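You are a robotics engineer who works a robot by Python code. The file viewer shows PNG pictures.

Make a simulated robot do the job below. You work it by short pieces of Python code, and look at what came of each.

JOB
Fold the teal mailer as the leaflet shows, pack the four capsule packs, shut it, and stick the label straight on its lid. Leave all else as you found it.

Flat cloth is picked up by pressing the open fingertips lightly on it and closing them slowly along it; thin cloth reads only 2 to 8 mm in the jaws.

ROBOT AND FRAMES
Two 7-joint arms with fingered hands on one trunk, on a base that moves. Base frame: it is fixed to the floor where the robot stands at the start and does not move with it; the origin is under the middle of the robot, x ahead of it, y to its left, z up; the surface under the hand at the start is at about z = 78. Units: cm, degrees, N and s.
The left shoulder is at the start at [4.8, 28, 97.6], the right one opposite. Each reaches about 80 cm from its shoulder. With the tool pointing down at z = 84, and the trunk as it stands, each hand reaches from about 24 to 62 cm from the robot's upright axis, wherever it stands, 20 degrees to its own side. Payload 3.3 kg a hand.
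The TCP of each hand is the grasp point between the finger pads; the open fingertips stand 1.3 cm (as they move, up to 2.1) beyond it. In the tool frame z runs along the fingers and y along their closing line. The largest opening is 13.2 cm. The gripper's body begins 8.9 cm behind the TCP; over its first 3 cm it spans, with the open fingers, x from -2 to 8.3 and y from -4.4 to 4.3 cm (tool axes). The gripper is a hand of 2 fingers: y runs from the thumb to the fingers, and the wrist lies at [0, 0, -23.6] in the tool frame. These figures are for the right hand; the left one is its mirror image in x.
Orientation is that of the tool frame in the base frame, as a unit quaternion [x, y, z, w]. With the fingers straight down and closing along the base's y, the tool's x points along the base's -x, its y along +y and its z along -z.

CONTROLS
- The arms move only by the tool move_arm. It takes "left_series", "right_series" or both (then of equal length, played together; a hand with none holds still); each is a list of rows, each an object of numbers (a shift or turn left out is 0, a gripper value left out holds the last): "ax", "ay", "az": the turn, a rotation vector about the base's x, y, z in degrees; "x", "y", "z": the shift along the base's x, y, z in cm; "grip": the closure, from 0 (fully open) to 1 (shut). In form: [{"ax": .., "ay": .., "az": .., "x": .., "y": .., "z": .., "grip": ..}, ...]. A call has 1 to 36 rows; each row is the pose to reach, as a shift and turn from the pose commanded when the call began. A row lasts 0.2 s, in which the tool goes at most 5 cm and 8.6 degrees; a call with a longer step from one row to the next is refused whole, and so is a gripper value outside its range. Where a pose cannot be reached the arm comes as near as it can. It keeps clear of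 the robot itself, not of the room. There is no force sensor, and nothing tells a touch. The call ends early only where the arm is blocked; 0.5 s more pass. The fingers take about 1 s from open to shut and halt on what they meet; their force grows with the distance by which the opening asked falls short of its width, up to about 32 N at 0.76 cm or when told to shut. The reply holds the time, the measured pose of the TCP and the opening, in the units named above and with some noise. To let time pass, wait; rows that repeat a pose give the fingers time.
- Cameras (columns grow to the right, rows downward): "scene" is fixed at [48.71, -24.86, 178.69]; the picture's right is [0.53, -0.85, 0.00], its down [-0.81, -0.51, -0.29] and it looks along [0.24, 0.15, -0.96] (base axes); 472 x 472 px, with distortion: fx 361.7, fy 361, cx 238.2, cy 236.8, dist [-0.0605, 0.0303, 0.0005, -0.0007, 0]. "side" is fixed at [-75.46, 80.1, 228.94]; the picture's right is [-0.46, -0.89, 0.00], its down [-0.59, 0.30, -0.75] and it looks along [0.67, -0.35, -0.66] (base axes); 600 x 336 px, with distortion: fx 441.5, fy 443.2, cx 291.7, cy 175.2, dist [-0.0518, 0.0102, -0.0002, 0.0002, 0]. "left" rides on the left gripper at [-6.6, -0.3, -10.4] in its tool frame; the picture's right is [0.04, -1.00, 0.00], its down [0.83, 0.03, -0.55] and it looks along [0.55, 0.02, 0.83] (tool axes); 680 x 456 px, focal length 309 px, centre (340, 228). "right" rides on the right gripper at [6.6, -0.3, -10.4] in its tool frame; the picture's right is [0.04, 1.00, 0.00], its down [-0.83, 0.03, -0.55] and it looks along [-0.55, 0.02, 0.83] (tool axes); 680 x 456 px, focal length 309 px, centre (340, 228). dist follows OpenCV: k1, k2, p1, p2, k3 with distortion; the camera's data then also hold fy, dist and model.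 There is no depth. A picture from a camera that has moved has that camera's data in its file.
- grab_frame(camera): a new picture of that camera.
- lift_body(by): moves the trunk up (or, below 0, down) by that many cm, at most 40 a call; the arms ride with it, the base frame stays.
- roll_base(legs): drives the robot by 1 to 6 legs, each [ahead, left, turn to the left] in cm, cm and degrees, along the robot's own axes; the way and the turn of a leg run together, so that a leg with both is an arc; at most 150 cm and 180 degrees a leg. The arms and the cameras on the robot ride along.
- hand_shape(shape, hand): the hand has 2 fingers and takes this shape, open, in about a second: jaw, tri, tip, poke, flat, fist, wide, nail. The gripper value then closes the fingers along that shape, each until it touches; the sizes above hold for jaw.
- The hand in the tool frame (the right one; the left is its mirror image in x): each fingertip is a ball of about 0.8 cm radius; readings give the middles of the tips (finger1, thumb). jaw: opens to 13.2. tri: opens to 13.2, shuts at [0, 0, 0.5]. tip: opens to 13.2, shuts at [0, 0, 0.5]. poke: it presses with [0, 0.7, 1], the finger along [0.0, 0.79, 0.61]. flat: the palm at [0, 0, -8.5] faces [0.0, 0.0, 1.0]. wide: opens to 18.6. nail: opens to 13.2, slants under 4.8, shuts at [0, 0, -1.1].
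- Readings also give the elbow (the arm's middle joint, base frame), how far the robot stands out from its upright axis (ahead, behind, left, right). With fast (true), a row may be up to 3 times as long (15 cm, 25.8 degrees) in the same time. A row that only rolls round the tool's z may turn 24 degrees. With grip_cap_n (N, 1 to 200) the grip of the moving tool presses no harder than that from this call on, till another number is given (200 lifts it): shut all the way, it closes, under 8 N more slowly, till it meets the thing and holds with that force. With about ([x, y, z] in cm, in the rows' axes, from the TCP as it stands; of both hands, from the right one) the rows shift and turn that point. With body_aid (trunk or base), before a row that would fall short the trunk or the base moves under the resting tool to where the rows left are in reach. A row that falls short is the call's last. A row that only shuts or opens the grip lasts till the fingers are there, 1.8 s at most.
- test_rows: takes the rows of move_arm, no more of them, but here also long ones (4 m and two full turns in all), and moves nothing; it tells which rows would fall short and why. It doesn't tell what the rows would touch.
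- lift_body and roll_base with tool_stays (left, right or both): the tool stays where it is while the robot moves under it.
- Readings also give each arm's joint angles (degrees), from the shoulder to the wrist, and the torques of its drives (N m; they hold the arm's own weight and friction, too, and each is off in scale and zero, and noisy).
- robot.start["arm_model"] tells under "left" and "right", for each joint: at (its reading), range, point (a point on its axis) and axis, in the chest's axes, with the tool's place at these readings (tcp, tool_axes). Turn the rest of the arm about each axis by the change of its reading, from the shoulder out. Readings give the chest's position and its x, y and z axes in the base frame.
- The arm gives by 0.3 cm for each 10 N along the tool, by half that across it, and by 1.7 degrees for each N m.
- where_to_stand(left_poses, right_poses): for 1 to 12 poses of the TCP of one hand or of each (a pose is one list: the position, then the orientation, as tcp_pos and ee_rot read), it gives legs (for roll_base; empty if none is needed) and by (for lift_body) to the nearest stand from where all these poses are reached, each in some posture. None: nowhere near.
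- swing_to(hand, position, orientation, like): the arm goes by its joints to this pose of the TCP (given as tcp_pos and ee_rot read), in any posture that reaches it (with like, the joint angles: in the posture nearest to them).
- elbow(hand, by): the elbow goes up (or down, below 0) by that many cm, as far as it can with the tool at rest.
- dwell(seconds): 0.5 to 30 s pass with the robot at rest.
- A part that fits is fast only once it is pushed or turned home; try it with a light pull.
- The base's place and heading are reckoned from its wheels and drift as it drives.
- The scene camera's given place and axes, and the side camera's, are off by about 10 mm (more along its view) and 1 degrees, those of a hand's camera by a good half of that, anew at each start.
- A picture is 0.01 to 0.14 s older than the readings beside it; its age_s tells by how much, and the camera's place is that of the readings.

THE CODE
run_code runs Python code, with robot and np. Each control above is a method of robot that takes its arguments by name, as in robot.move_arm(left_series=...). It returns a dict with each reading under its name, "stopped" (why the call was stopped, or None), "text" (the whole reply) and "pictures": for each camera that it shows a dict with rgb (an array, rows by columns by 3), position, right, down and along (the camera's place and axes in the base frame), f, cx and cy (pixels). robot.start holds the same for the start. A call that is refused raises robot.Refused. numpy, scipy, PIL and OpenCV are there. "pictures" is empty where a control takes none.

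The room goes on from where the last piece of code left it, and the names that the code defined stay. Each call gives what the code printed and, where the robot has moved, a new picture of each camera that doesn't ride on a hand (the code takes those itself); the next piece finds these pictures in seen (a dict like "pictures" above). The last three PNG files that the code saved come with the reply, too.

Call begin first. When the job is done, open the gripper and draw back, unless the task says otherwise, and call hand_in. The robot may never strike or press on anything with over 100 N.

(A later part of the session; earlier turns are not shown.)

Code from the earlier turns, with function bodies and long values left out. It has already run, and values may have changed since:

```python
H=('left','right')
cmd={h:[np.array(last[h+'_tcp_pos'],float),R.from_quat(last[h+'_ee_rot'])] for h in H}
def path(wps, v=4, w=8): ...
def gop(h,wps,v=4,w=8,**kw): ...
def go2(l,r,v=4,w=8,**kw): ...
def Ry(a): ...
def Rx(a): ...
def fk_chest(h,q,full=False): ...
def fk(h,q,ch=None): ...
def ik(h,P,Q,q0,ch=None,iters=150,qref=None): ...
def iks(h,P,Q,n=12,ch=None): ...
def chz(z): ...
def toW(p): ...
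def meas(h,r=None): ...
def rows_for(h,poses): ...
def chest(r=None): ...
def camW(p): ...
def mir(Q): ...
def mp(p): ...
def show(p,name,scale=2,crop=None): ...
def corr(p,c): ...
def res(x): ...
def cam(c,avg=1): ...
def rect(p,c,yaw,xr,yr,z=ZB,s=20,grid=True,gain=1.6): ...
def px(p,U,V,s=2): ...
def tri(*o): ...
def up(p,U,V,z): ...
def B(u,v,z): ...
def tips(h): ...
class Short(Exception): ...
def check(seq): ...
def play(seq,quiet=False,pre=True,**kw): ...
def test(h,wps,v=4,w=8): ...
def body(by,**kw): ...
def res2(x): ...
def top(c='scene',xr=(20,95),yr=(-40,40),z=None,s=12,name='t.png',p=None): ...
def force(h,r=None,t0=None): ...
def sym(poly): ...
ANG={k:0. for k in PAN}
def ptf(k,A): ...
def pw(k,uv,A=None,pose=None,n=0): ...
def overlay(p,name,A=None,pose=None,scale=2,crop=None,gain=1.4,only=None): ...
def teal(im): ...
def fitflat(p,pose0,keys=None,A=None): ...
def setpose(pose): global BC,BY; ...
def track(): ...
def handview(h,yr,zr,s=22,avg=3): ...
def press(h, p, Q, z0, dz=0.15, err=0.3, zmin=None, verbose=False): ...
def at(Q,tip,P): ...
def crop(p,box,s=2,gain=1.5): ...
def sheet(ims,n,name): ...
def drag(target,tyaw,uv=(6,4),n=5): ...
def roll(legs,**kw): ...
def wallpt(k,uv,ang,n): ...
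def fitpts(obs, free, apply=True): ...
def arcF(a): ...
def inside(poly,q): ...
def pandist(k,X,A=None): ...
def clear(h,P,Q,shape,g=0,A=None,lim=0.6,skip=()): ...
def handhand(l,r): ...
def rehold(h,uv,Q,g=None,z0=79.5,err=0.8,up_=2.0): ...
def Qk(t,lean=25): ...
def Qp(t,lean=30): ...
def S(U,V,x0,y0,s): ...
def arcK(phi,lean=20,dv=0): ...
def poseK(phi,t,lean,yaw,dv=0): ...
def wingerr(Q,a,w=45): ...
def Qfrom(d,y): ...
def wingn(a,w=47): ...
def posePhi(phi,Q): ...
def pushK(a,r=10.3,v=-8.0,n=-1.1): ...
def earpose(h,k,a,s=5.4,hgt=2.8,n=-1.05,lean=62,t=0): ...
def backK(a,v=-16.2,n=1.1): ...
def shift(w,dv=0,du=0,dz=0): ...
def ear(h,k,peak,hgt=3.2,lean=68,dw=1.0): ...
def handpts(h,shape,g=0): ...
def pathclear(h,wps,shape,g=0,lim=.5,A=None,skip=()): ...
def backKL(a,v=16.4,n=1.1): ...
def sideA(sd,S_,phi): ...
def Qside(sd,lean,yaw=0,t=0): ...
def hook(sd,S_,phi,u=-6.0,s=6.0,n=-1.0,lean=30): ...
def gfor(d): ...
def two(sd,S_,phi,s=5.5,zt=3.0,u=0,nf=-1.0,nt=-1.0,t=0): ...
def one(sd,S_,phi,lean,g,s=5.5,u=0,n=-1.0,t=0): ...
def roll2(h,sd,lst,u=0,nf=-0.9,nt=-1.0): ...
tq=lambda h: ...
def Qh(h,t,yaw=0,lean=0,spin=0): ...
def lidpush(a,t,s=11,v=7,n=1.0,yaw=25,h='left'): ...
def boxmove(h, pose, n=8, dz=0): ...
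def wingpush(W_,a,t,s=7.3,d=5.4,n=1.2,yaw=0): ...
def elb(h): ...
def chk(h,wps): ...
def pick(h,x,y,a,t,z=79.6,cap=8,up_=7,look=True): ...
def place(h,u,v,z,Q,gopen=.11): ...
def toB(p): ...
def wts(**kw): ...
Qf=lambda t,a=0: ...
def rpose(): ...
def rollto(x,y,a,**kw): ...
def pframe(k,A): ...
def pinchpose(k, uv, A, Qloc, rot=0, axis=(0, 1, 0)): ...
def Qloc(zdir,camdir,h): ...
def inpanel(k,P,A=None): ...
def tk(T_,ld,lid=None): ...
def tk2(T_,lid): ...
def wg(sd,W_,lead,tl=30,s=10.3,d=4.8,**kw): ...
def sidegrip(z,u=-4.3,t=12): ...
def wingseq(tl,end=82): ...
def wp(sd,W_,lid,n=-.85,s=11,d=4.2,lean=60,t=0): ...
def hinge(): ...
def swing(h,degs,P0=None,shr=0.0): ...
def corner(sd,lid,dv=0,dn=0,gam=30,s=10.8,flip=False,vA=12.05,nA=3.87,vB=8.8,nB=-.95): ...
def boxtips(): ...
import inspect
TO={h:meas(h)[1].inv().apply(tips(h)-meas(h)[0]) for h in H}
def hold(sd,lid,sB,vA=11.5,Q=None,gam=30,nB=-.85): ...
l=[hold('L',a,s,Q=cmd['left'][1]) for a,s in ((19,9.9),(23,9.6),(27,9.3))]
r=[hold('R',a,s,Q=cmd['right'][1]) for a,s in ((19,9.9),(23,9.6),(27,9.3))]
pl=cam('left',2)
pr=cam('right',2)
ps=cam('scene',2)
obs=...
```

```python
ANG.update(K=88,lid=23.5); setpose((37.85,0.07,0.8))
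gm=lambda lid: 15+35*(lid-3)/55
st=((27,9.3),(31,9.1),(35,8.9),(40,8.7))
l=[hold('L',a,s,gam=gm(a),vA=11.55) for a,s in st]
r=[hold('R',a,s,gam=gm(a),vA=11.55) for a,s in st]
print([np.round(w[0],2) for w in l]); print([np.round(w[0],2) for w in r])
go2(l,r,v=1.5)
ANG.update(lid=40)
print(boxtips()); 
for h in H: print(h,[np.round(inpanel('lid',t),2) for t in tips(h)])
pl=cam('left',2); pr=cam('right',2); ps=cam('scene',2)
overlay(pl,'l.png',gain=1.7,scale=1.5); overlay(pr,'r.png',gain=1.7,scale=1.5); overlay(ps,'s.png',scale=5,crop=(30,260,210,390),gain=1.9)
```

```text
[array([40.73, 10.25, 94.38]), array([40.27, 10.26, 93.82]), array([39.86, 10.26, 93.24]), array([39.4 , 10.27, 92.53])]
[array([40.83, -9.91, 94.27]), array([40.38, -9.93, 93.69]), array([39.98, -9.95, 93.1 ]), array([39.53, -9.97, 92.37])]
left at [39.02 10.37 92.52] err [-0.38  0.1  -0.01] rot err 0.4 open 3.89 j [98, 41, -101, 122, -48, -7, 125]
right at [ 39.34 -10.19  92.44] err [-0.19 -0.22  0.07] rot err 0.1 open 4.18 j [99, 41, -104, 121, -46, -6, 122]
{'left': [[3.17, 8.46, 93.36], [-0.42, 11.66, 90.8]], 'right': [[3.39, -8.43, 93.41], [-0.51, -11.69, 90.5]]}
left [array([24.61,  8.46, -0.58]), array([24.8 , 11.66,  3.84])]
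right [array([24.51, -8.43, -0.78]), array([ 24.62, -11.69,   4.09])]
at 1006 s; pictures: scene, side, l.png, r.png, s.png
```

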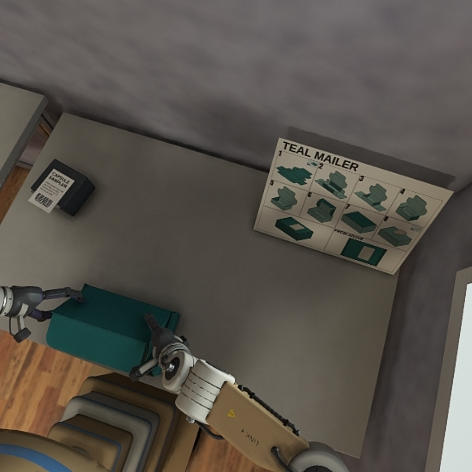

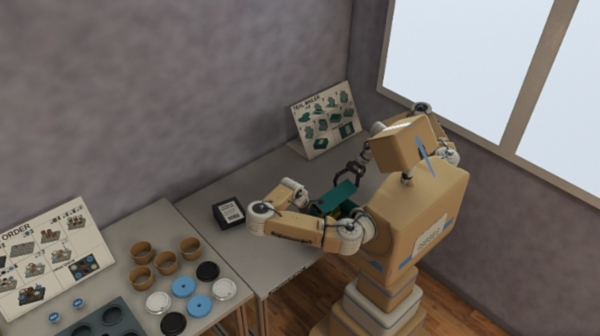

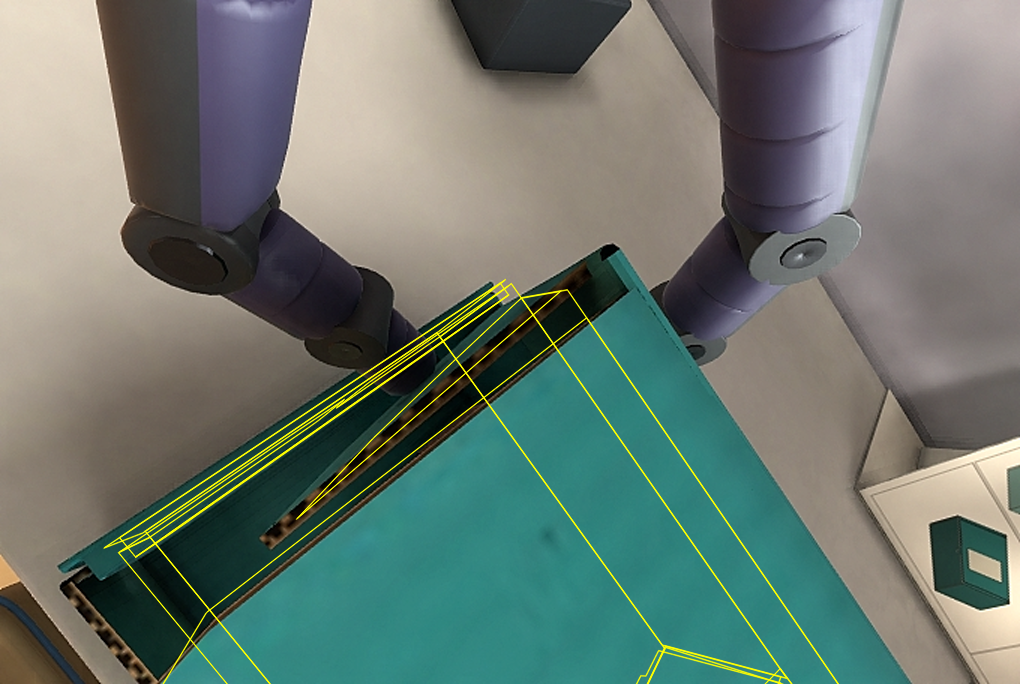

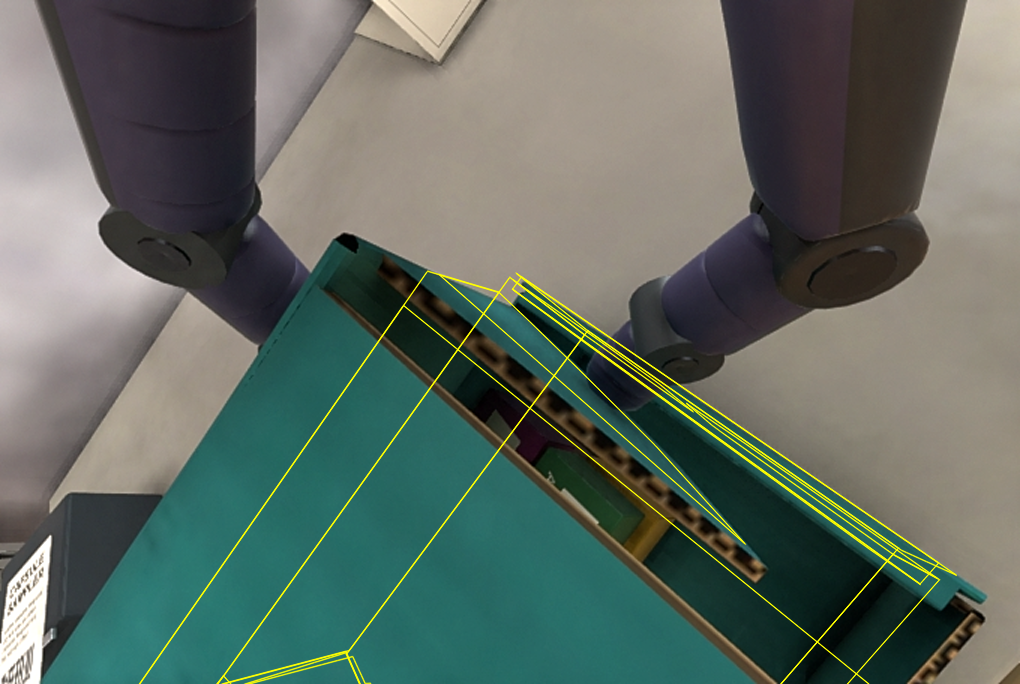

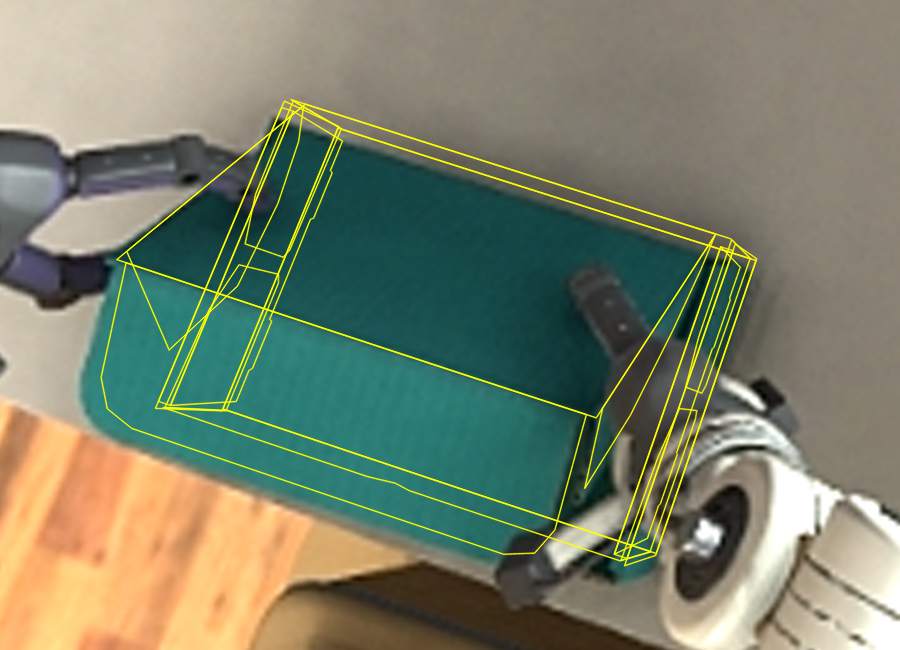

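```python
obs=[(pl,'lid',(31.1,11.2),611,249,1.5),(pr,'lid',(31.1,-11.2),347,240,1.5),(pl,'SL',(-8,20.15),61,564,1.5),(pr,'SR',(-8,-20.15),986,597,1.5),
     (pl,'SL',(8,20.15),491,283,1.5),(ps,'SL',(8,20.15),*S(270,117,30,260,5),2),
     (pl,'WL',(28,18.05),266,543,1.5),(pr,'WR',(28,-18.05),763,576,1.5)]
fitpts(obs,['x','y','a','lid','K','WL','WR'],apply=True)
for h in H: print(h,[np.round(inpanel('lid',t),2) for t in tips(h)])
overlay(pl,'l.png',gain=1.9,scale=2); overlay(pr,'r.png',gain=1.9,scale=2)
```

```text
{'x': 37.16, 'y': 0.23, 'a': 1.27, 'lid': 30.56, 'K': 91.66, 'WL': 96.76, 'WR': 96.33} res [ 3.3 -0.8  1.2  1.  -2.4 -3.7  0.7 -2.2  0.1 -0.2  0.8 -0.5 -1.   1.  -0.6 -0.7]
left [array([23.95,  8.26, -0.75]), array([23.68, 11.49,  3.64])]
right [array([23.94, -8.63, -0.84]), array([ 23.58, -11.86,   4.04])]
at 1006 s; pictures: l.png, r.png
```

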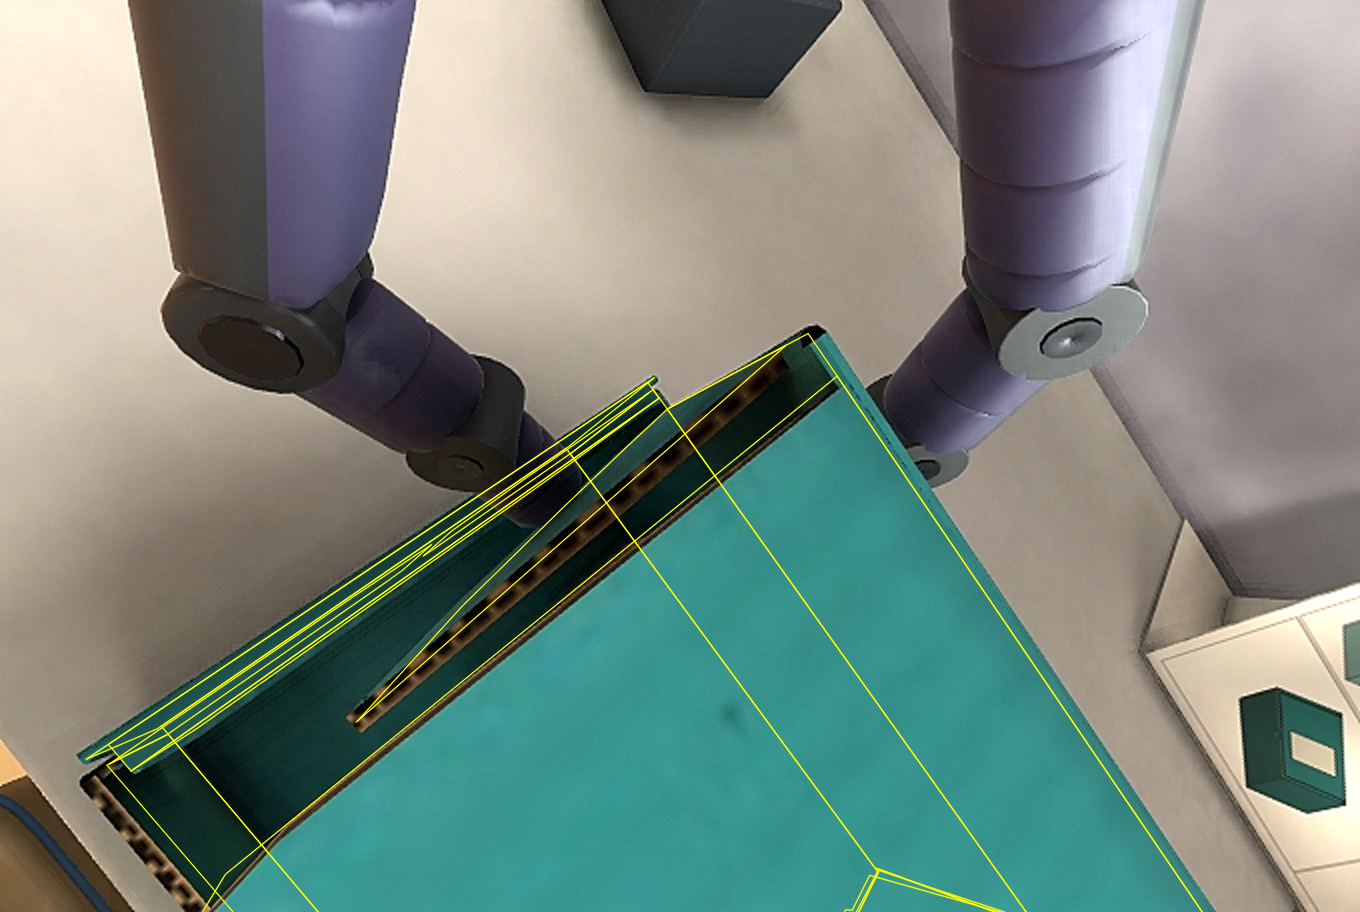

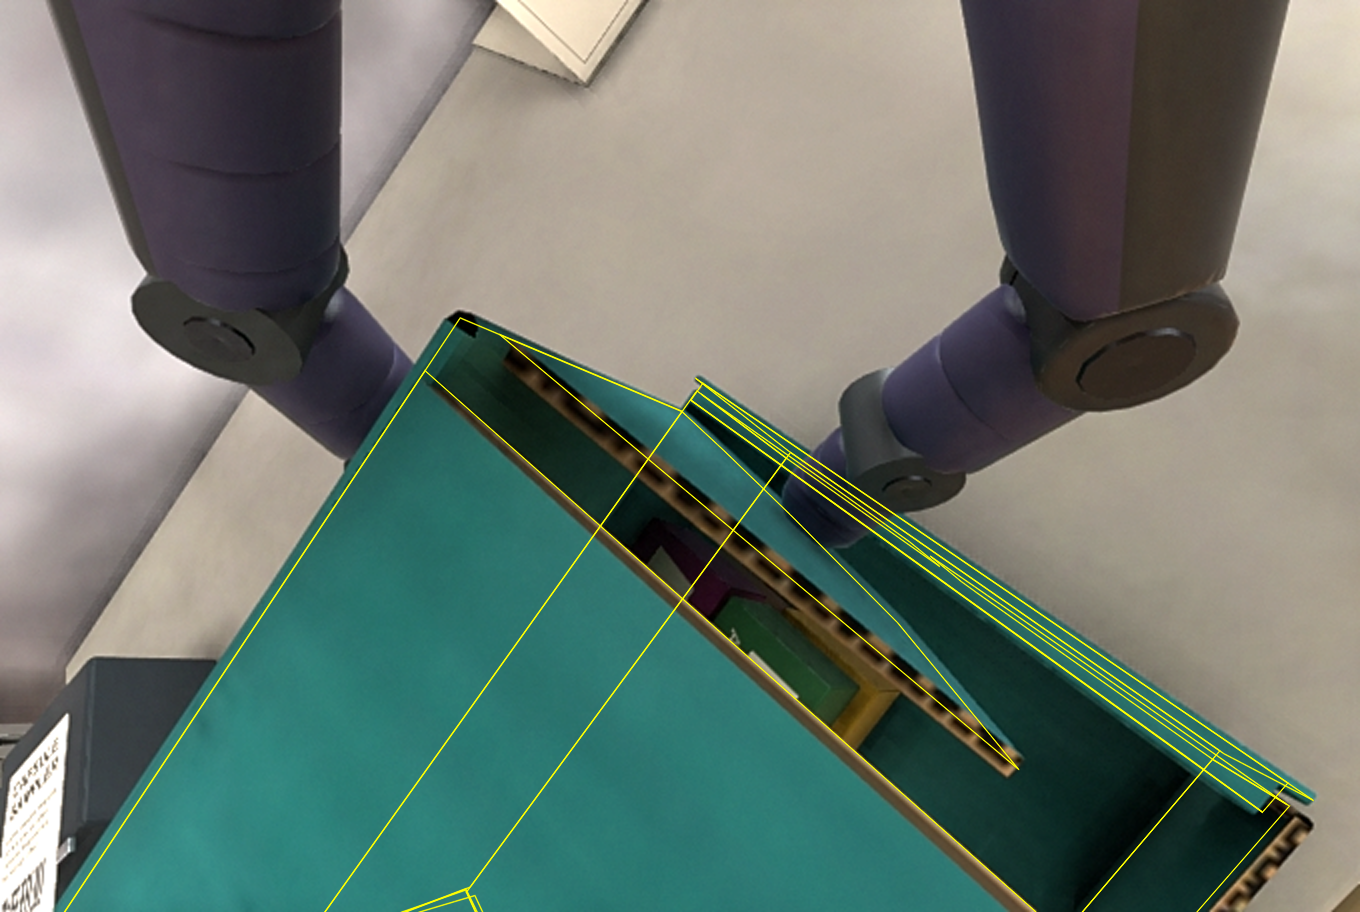

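```python
ANG.update(K=90.5,lid=31.8)
def gm2(a): return np.interp(a,[32,38,58],[38.5,39.5,50])
def hq(sd,a):
    h='left' if sd=='L' else 'right'
    return cmd[h][1] if a<=38 else corner(sd,a,gam=gm2(a))[1]
st=((35,8.15),(38,8.1),(42,8.05),(46,8.0))
l=[hold('L',a,s,Q=hq('L',a),vA=11.45) for a,s in st]
r=[hold('R',a,s,Q=hq('R',a),vA=11.6) for a,s in st]
print(cmd['left'][0],[np.round(w[0],2) for w in l]); print(cmd['right'][0],[np.round(w[0],2) for w in r])
go2(l,r,v=1.5)
ANG.update(lid=46)
print(boxtips()); 
for h in H: print(h,[np.round(inpanel('lid',t),2) for t in tips(h)])
pl=cam('left',2); pr=cam('right',2); ps=cam('scene',2)
overlay(pl,'l.png',gain=1.7,scale=1.5); overlay(pr,'r.png',gain=1.7,scale=1.5); overlay(ps,'s.png',scale=5,crop=(30,260,210,390),gain=1.9)
```

```text
[39.4  10.27 92.53] [array([38.94, 10.33, 92.28]), array([38.6 , 10.33, 92.02]), array([38.25, 10.35, 91.52]), array([37.93, 10.35, 91.02])]
[39.53 -9.97 92.37] [array([39.21, -9.85, 92.12]), array([38.87, -9.86, 91.86]), array([38.56, -9.86, 91.35]), array([38.26, -9.88, 90.83])]
left at [37.55 10.52 91.2 ] err [-0.38  0.17  0.18] rot err 0.2 open 3.9 j [92, 46, -102, 128, -42, -16, 115]
right at [38.24 -9.79 90.86] err [-0.02  0.09  0.03] rot err 0.4 open 4.17 j [93, 45, -105, 126, -39, -14, 112]
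{'left': [[2.36, 8.44, 92.43], [-0.84, 11.63, 89.23]], 'right': [[2.61, -8.21, 92.11], [-0.72, -11.38, 88.75]]}
left [array([24.12,  8.44, -0.87]), array([24.24, 11.63,  3.65])]
right [array([23.72, -8.21, -0.82]), array([ 23.83, -11.38,   3.92])]
at 1008 s; pictures: scene, side, l.png, r.png, s.png
```

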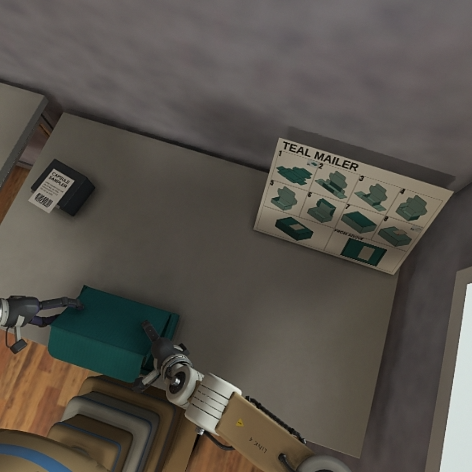

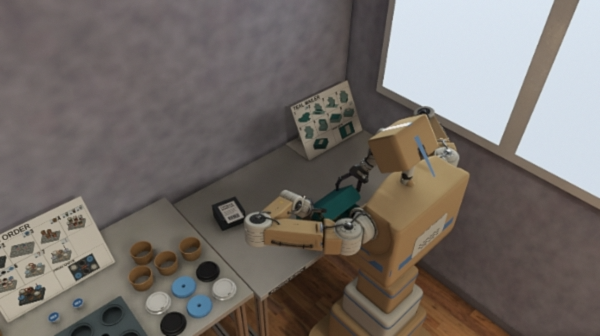

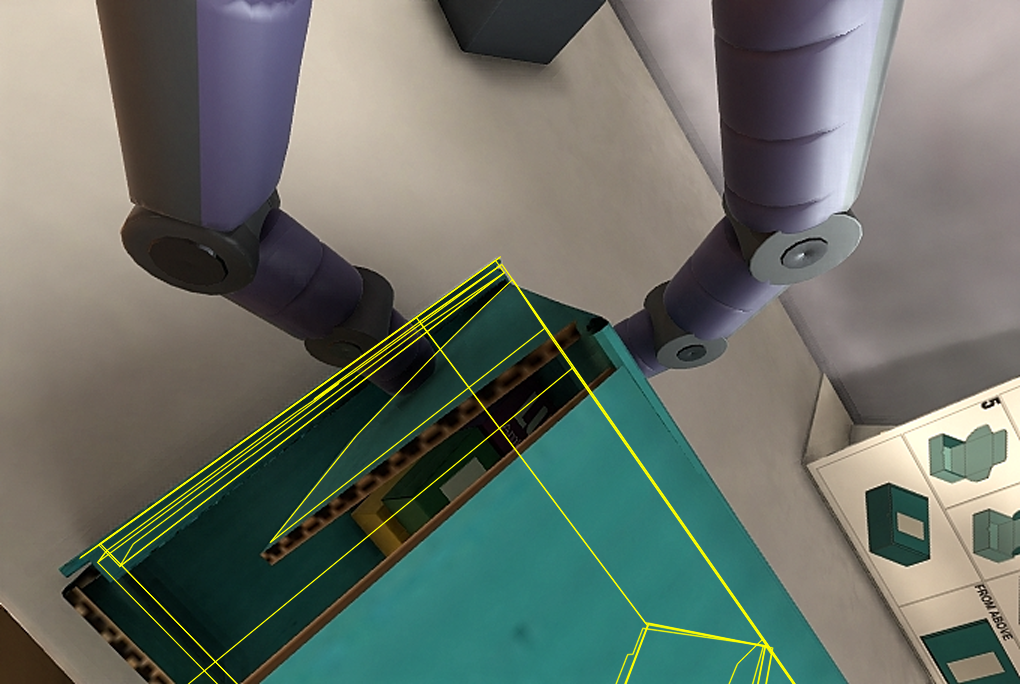

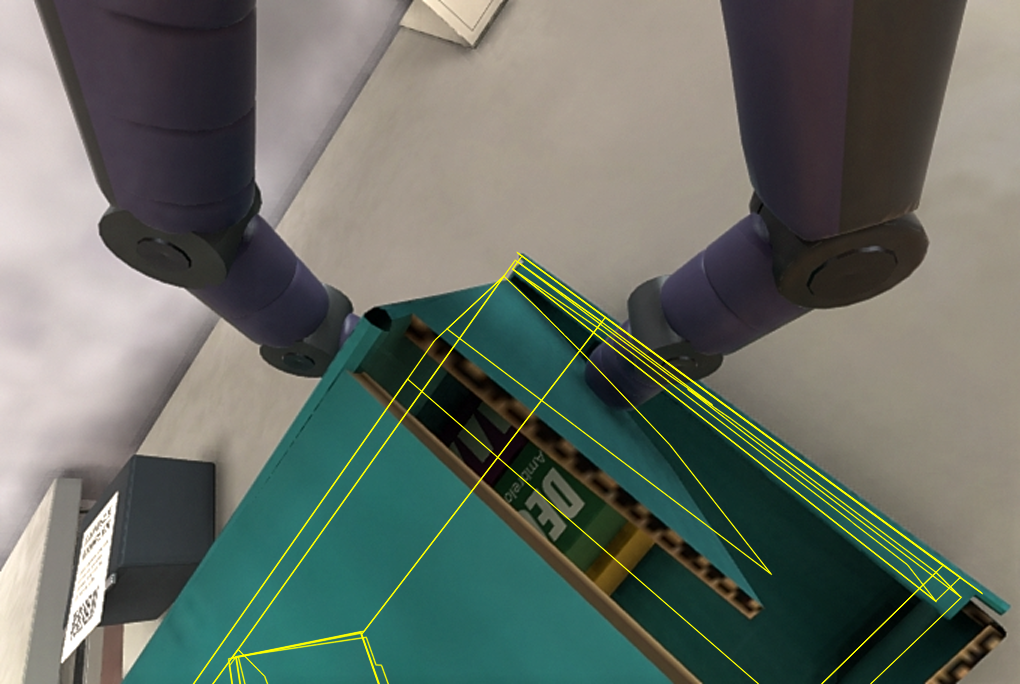

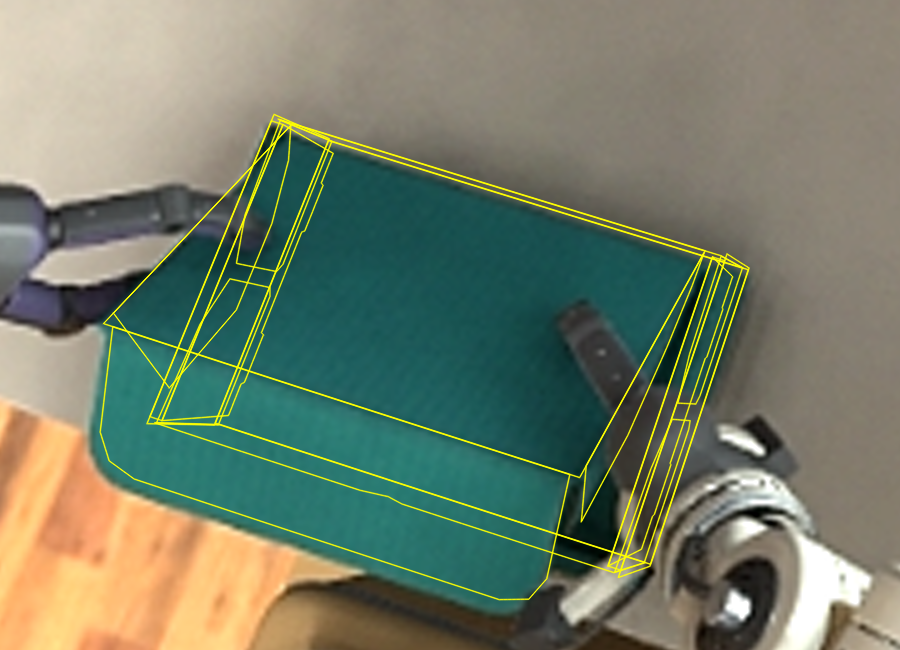

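```python
obs=[(pl,'lid',(31.1,11.2),596,323,1.5),(pr,'lid',(31.1,-11.2),377,316,1.5),(pl,'SL',(-8,20.15),61,571,1.5),(pr,'SR',(-8,-20.15),1008,607,1.5),
     (pl,'SL',(8,20.15),497,261,1.5),(ps,'SL',(8,20.15),*S(268,124,30,260,5),2),
     (pl,'WL',(28,18.05),267,559,1.5),(pr,'WR',(28,-18.05),757,612,1.5),(ps,'T',(38.3,8.8),*S(115,481,30,260,5),2),(ps,'T',(38.3,-8.8),*S(485,613,30,260,5),2)]
fitpts(obs,['x','y','a','lid','K','WL','WR','T'],apply=True)
for h in H: print(h,[np.round(inpanel('lid',t),2) for t in tips(h)])
t0=ANG['K']-90+ANG['lid']; ANG.update(K=90.5,lid=t0-.5); print(ANG['lid'])
st=((47,8.1),(51,8.2),(55,8.3))
l=[hold('L',a,s,Q=hq('L',a),vA=11.6) for a,s in st]
r=[hold('R',a,s,Q=hq('R',a),vA=11.7) for a,s in st]
print(cmd['left'][0],[np.round(w[0],2) for w in l]); print(cmd['right'][0],[np.round(w[0],2) for w in r])
print([np.round(w[0]+w[1].apply(TO['left'][1]),2) for w in l],[np.round(w[0]+w[1].apply(TO['right'][1]),2) for w in r])
print(check(path({'left':l,'right':r},1.5,8)))
```

```text
{'x': 36.81, 'y': 0.19, 'a': 1.26, 'lid': 41.39, 'K': 91.87, 'WL': 96.99, 'WR': 100.29, 'T': 69.47} res [ 1.3  3.4 -1.2  3.1 -0.6 -0.9  1.2 -1.7  0.6  0.   0.8 -0.6  0.3 -0.3 -0.4 -0.6  0.2  1.4  0.5 -0.4]
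left [array([23.79,  8.46, -0.79]), array([23.66, 11.66,  3.74])]
right [array([23.39, -8.18, -0.76]), array([ 23.23, -11.36,   3.97])]
42.76154903285148
[37.93 10.35 91.02] [array([37.43, 10.46, 90.96]), array([37.03, 10.46, 90.52]), array([36.67, 10.46, 90.05])]
[38.26 -9.88 90.83] [array([ 37.76, -10.02,  90.77]), array([ 37.38, -10.03,  90.33]), array([ 37.03, -10.05,  89.85])]
[array([35.96, 11.78, 88.97]), array([35.7 , 11.77, 88.43]), array([35.47, 11.77, 87.88])] [array([ 36.22, -11.52,  88.67]), array([ 35.98, -11.53,  88.12]), array([ 35.78, -11.53,  87.54])]
(True, 'every row is in reach')
at 1008 s; pictures: scene, side
```

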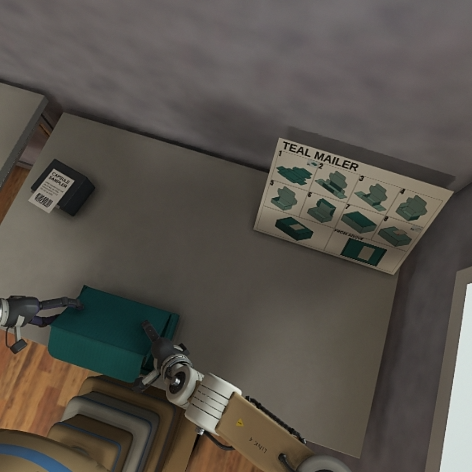

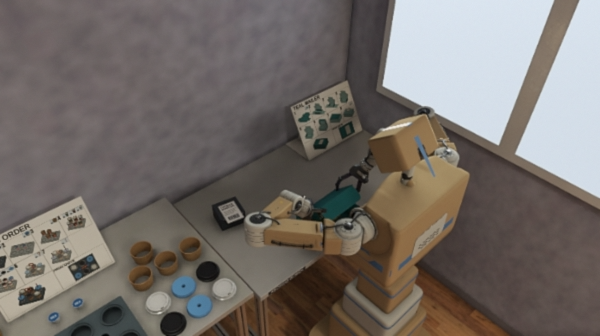

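```python
st=((47,7.9),(51,7.95),(55,8.0))
l=[hold('L',a,s,Q=hq('L',a),vA=11.6) for a,s in st]
r=[hold('R',a,s,Q=hq('R',a),vA=11.7) for a,s in st]
go2(l,r,v=1.5)
ANG.update(lid=55)
print(boxtips()); 
for h in H: print(h,[np.round(inpanel('lid',t),2) for t in tips(h)])
pl=cam('left',2); pr=cam('right',2); ps=cam('scene',2)
overlay(pl,'l.png',gain=1.7,scale=1.5); overlay(pr,'r.png',gain=1.7,scale=1.5); overlay(ps,'s.png',scale=5,crop=(30,270,210,400),gain=1.9)
```

```text
left at [36.56 10.58 89.9 ] err [-0.36  0.11  0.02] rot err 0.2 open 3.91 j [85, 51, -103, 132, -33, -23, 101]
right at [ 36.98 -10.12  89.66] err [-0.3  -0.07 -0.02] rot err 0.3 open 4.16 j [87, 50, -106, 129, -31, -20, 98]
{'left': [[1.48, 8.52, 91.38], [-1.19, 11.72, 87.73]], 'right': [[1.52, -8.31, 91.28], [-1.31, -11.63, 87.33]]}
left [array([24.02,  8.52, -0.81]), array([24.15, 11.72,  3.71])]
right [array([23.92, -8.31, -0.75]), array([ 24.02, -11.63,   4.1 ])]
at 1009 s; pictures: scene, side, l.png, r.png, s.png
```

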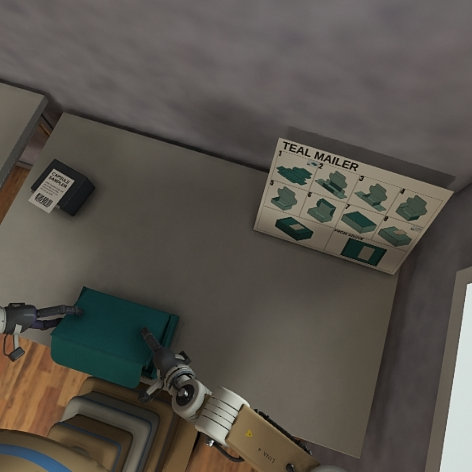

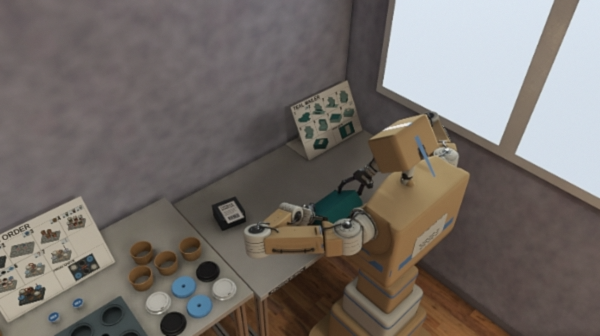

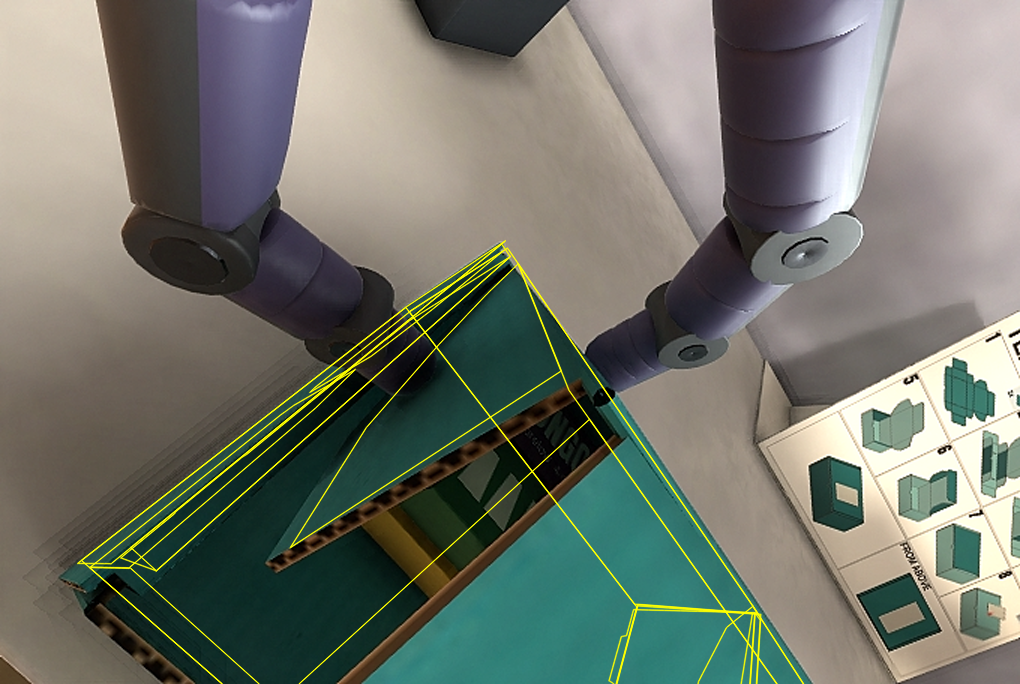

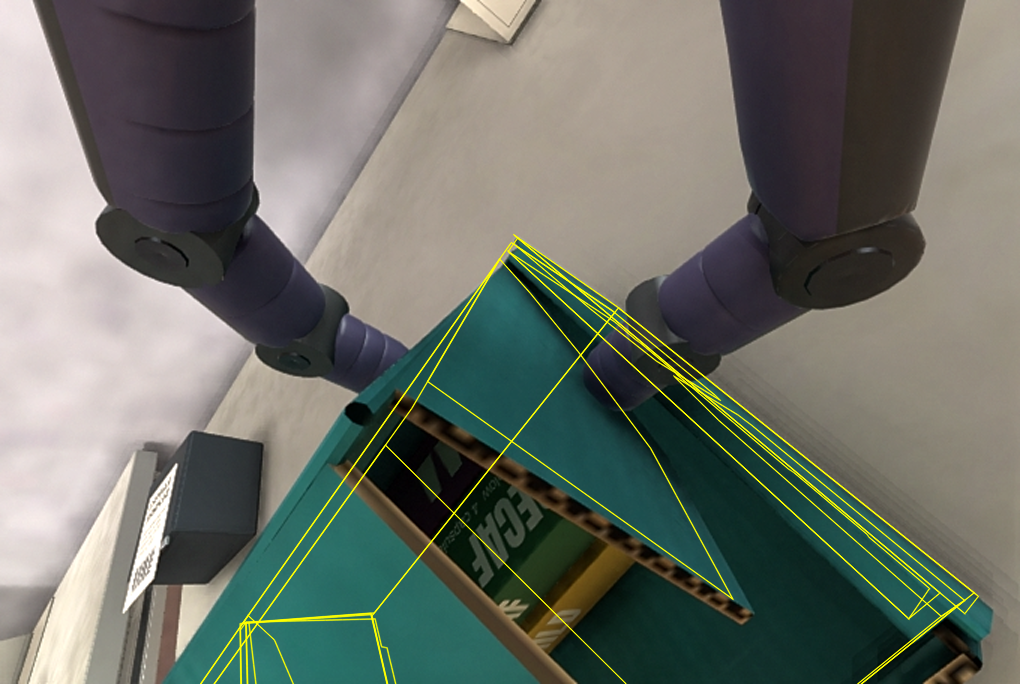

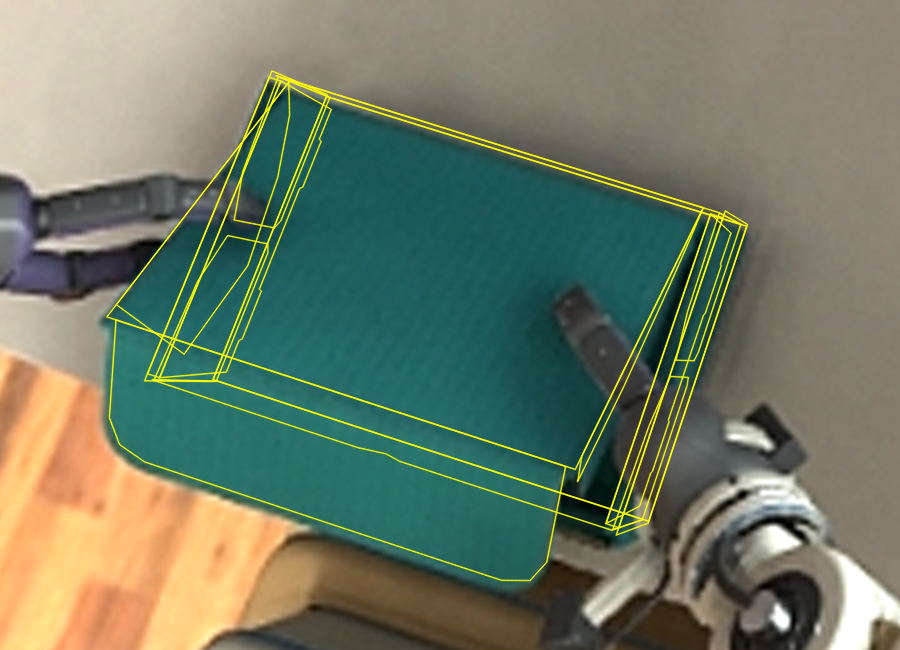

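```python
obs=[(pl,'lid',(31.1,11.2),602,397,1.5),(pr,'lid',(31.1,-11.2),357,411,1.5),(pl,'SL',(-8,20.15),61,580,1.5),(pr,'SR',(-8,-20.15),992,608,1.5),
     (pl,'SL',(8,20.15),501,247,1.5),(ps,'SL',(8,20.15),*S(263,84,30,270,5),2),
     (pl,'WL',(28,18.05),272,568,1.5),(pr,'WR',(28,-18.05),749,618,1.5),(ps,'T',(38.3,8.8),*S(140,472,30,270,5),2),(ps,'T',(38.3,-8.8),*S(505,592,30,270,5),2)]
fitpts(obs,['x','y','a','lid','K','WL','WR','T'],apply=True)
p,Q=cmd['right']; nout=-pframe('lid',ANG).apply([0,0,1]); print(nout,Q.apply([0,0,1]))
p1=p+1.2*nout+[0,-1.2,0]; p2=p1-5*Q.apply([0,0,1])
print(chk('right',[(p1,Q,None),(p2,Q,None)]))
```

```text
{'x': 36.4, 'y': 0.23, 'a': 1.66, 'lid': 51.0, 'K': 91.93, 'WL': 95.65, 'WR': 98.7, 'T': 71.36} res [  1.4   2.6  -0.9   5.3 -14.   -5.9   1.5 -16.9   1.5   2.4   0.7  -0.9   0.7  -1.   -0.9  -1.6  -0.8  -0.5  -1.6  -1.2]
[0.6  0.02 0.8 ] [ 0.3   0.63 -0.72]
True
at 1009 s; pictures: scene, side
```

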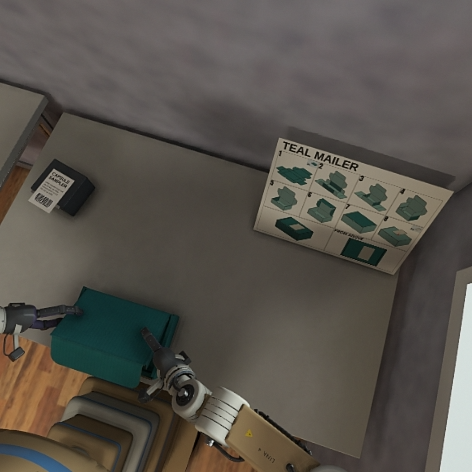

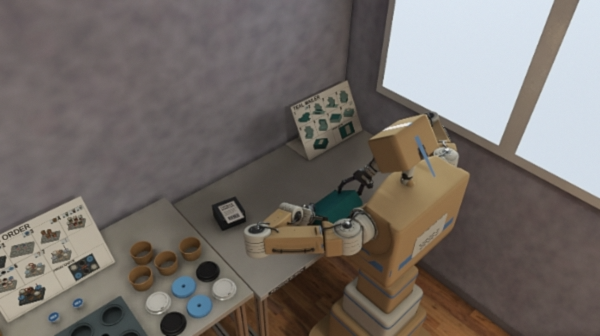

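```python
gop('right',[(p1,Q,None),(p2,Q,None)],v=2)
print(pl['position'],pr['position'])
t0=ANG['K']-90+ANG['lid']; ANG.update(K=91,lid=t0-1)
def pres(lid,s=5.5,v=-3,lean=15,t=0,yaw=0,n=-.9):
    Q=Qside('R',lean,yaw,t)
    return (pw('lid',(15.75+s,v),dict(ANG,lid=lid),n=n)[0]-Q.apply([0,0,.5]),Q,None)
for lean in (0,15):
  for t in (0,10):
    w=pres(52,lean=lean,t=t); up_=(w[0]+[1,0,3],w[1],None)
    print(lean,t,np.round(w[0],1),chk('right',[(p2+[2,0,3],None,None),up_,w,pres(75,lean=lean,t=t)]),clear('right',w[0],w[1],'jaw',1,lim=1.0),handhand((*cmd['left'],'jaw',.68),(w[0],w[1],'jaw',1)))
pl=cam('left',2); pr=cam('right',2); ps=cam('scene',2)
overlay(pl,'l.png',gain=1.7,scale=1.5); overlay(pr,'r.png',gain=1.7,scale=1.5); overlay(ps,'s.png',scale=5,crop=(30,270,210,400),gain=1.9)
```

```text
right at [ 36.17 -14.27  94.14] err [-0.35  0.09 -0.1 ] rot err 0.3 open 4.11 j [94, 61, -103, 135, -38, -11, 102]
[27.79 13.25 97.97] [ 29.23 -13.09  97.01]
0 0 [40.4 -2.7 90.6] True {'lid:thdist': 0.7, 'lid:thdistTIP': -0.0, 'lid:f1mid': 0.8, 'lid:f1dist': 0.5, 'lid:f1distTIP': -0.1} (5.9, 'f1mid', 'f1prox')
0 10 [40.3 -2.7 90.5] True {'lid:thdist': 0.6, 'lid:thdistTIP': -0.1, 'lid:f1mid': 0.6, 'lid:f1dist': 0.4, 'lid:f1distTIP': -0.1} (5.8, 'f1mid', 'f1prox')
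15 0 [40.4 -2.8 90.5] True {'lid:thmid': 0.8, 'lid:thdist': 0.4, 'lid:thdistTIP': -0.2, 'lid:f1dist': 0.8, 'lid:f1distTIP': 0.1} (7.3, 'f1mid', 'f1prox')
15 10 [40.3 -2.8 90.5] True {'lid:thmid': 0.6, 'lid:thdist': 0.3, 'lid:thdistTIP': -0.2, 'lid:f1dist': 0.6, 'lid:f1distTIP': 0.0} (7.2, 'f1mid', 'f1prox')
at 1010 s; pictures: scene, side, l.png, r.png, s.png
```

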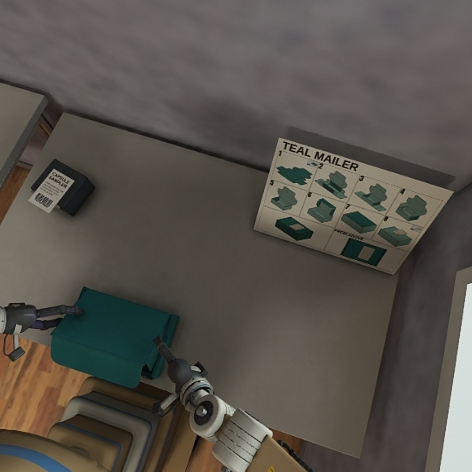

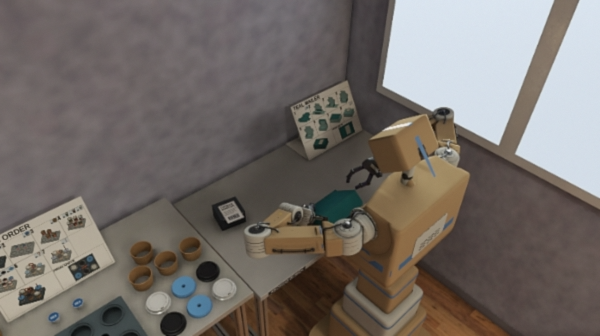

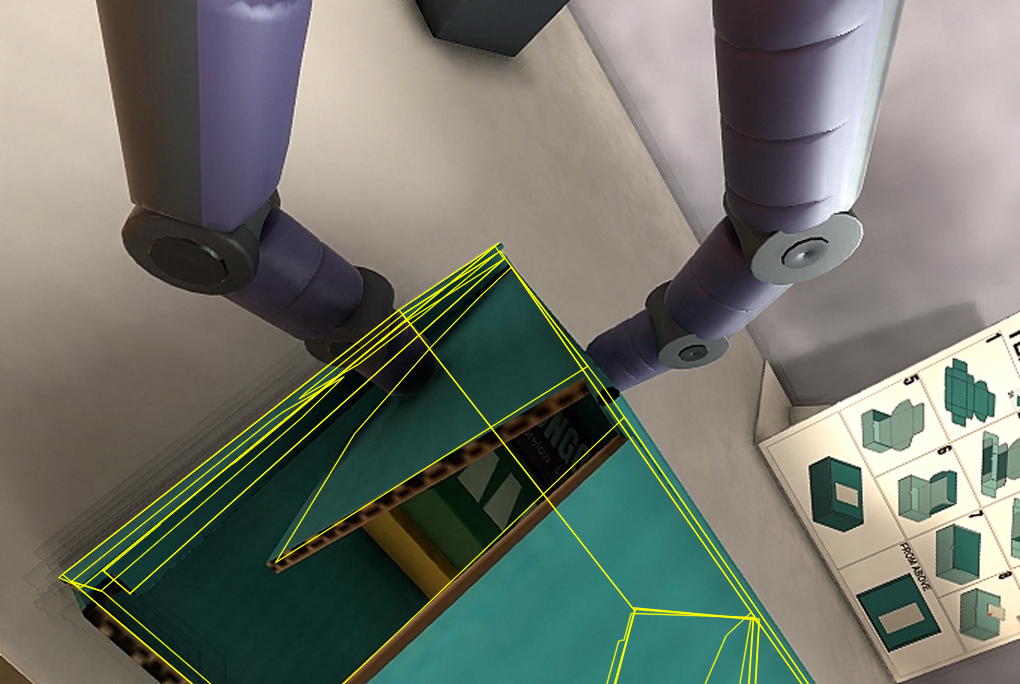

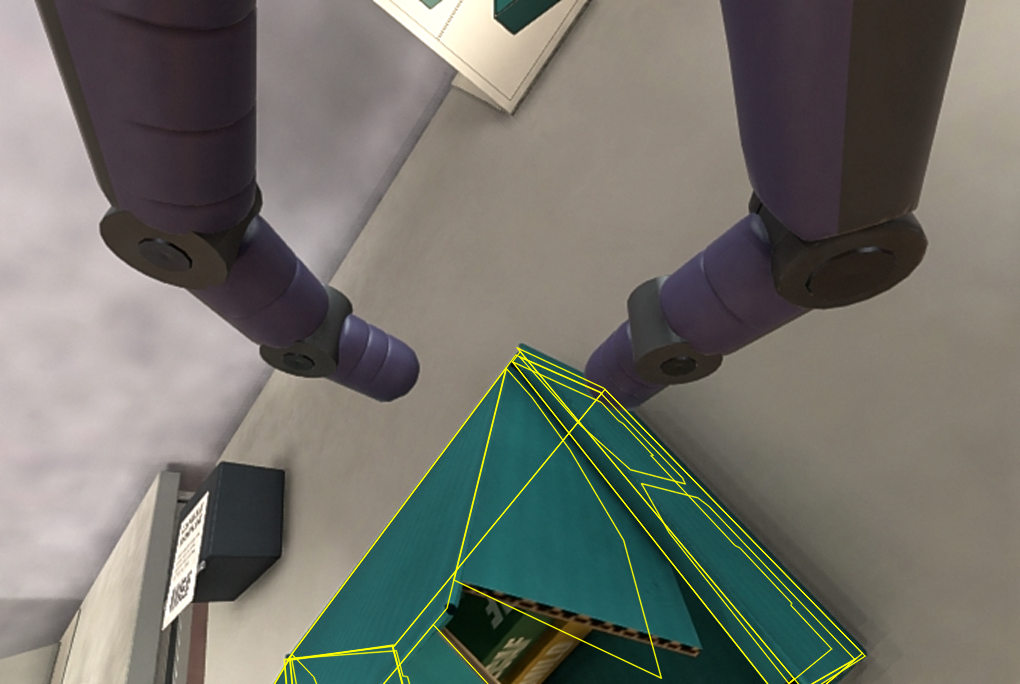

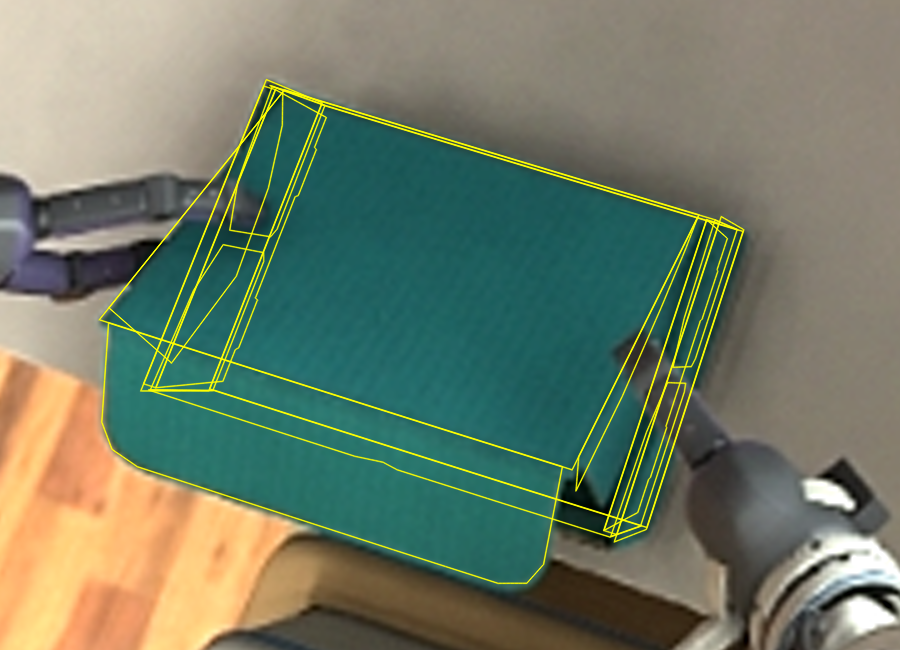

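```python
ANG.update(WR=88)
w=pres(52,lean=12); up_=(w[0]+[1,0,3],w[1],1.0)
wps=[(p2+[2,0,3],None,None),up_]
print(pathclear('right',wps,'jaw',.68,lim=1.0))
gop('right',wps,v=3,grip_cap_n=12)
gop('right',[pres(49,lean=12),pres(53,lean=12),pres(57,lean=12)],v=1)
ANG.update(lid=57)
print([np.round(inpanel('lid',t),2) for t in tips('right')])
p,Q=cmd['left']; nout=-pframe('lid',ANG).apply([0,0,1])
p1=p+0.8*nout+[0,1.3,0]; p2=p1-5*Q.apply([0,0,1])
gop('left',[(p1,Q,None),(p2,Q,None)],v=2)
ANG.update(WL=88)
pl=cam('left',2); pr=cam('right',2); ps=cam('scene',2)
overlay(pl,'l.png',gain=1.7,scale=1.5); overlay(pr,'r.png',gain=1.7,scale=1.5); overlay(ps,'s.png',scale=5,crop=(30,270,210,400),gain=1.9)
```

```text
{}
right at [41.34 -2.67 93.73] err [-0.06  0.1   0.18] rot err 0.3 open 0.0 j [110, 4, -109, 86, -61, 21, 85]
right at [39.85 -2.62 90.37] err [-0.21  0.15  0.17] rot err 0.2 open 0.0 j [105, 5, -109, 90, -59, 15, 87]
[array([21.53, -2.42, -1.  ]), array([21.59, -3.49, -0.91])]
left at [35.48 14.99 94.46] err [-0.24  0.14  0.29] rot err 0.4 open 4.14 j [92, 63, -100, 138, -39, -14, 104]
at 1016 s; pictures: scene, side, l.png, r.png, s.png
```

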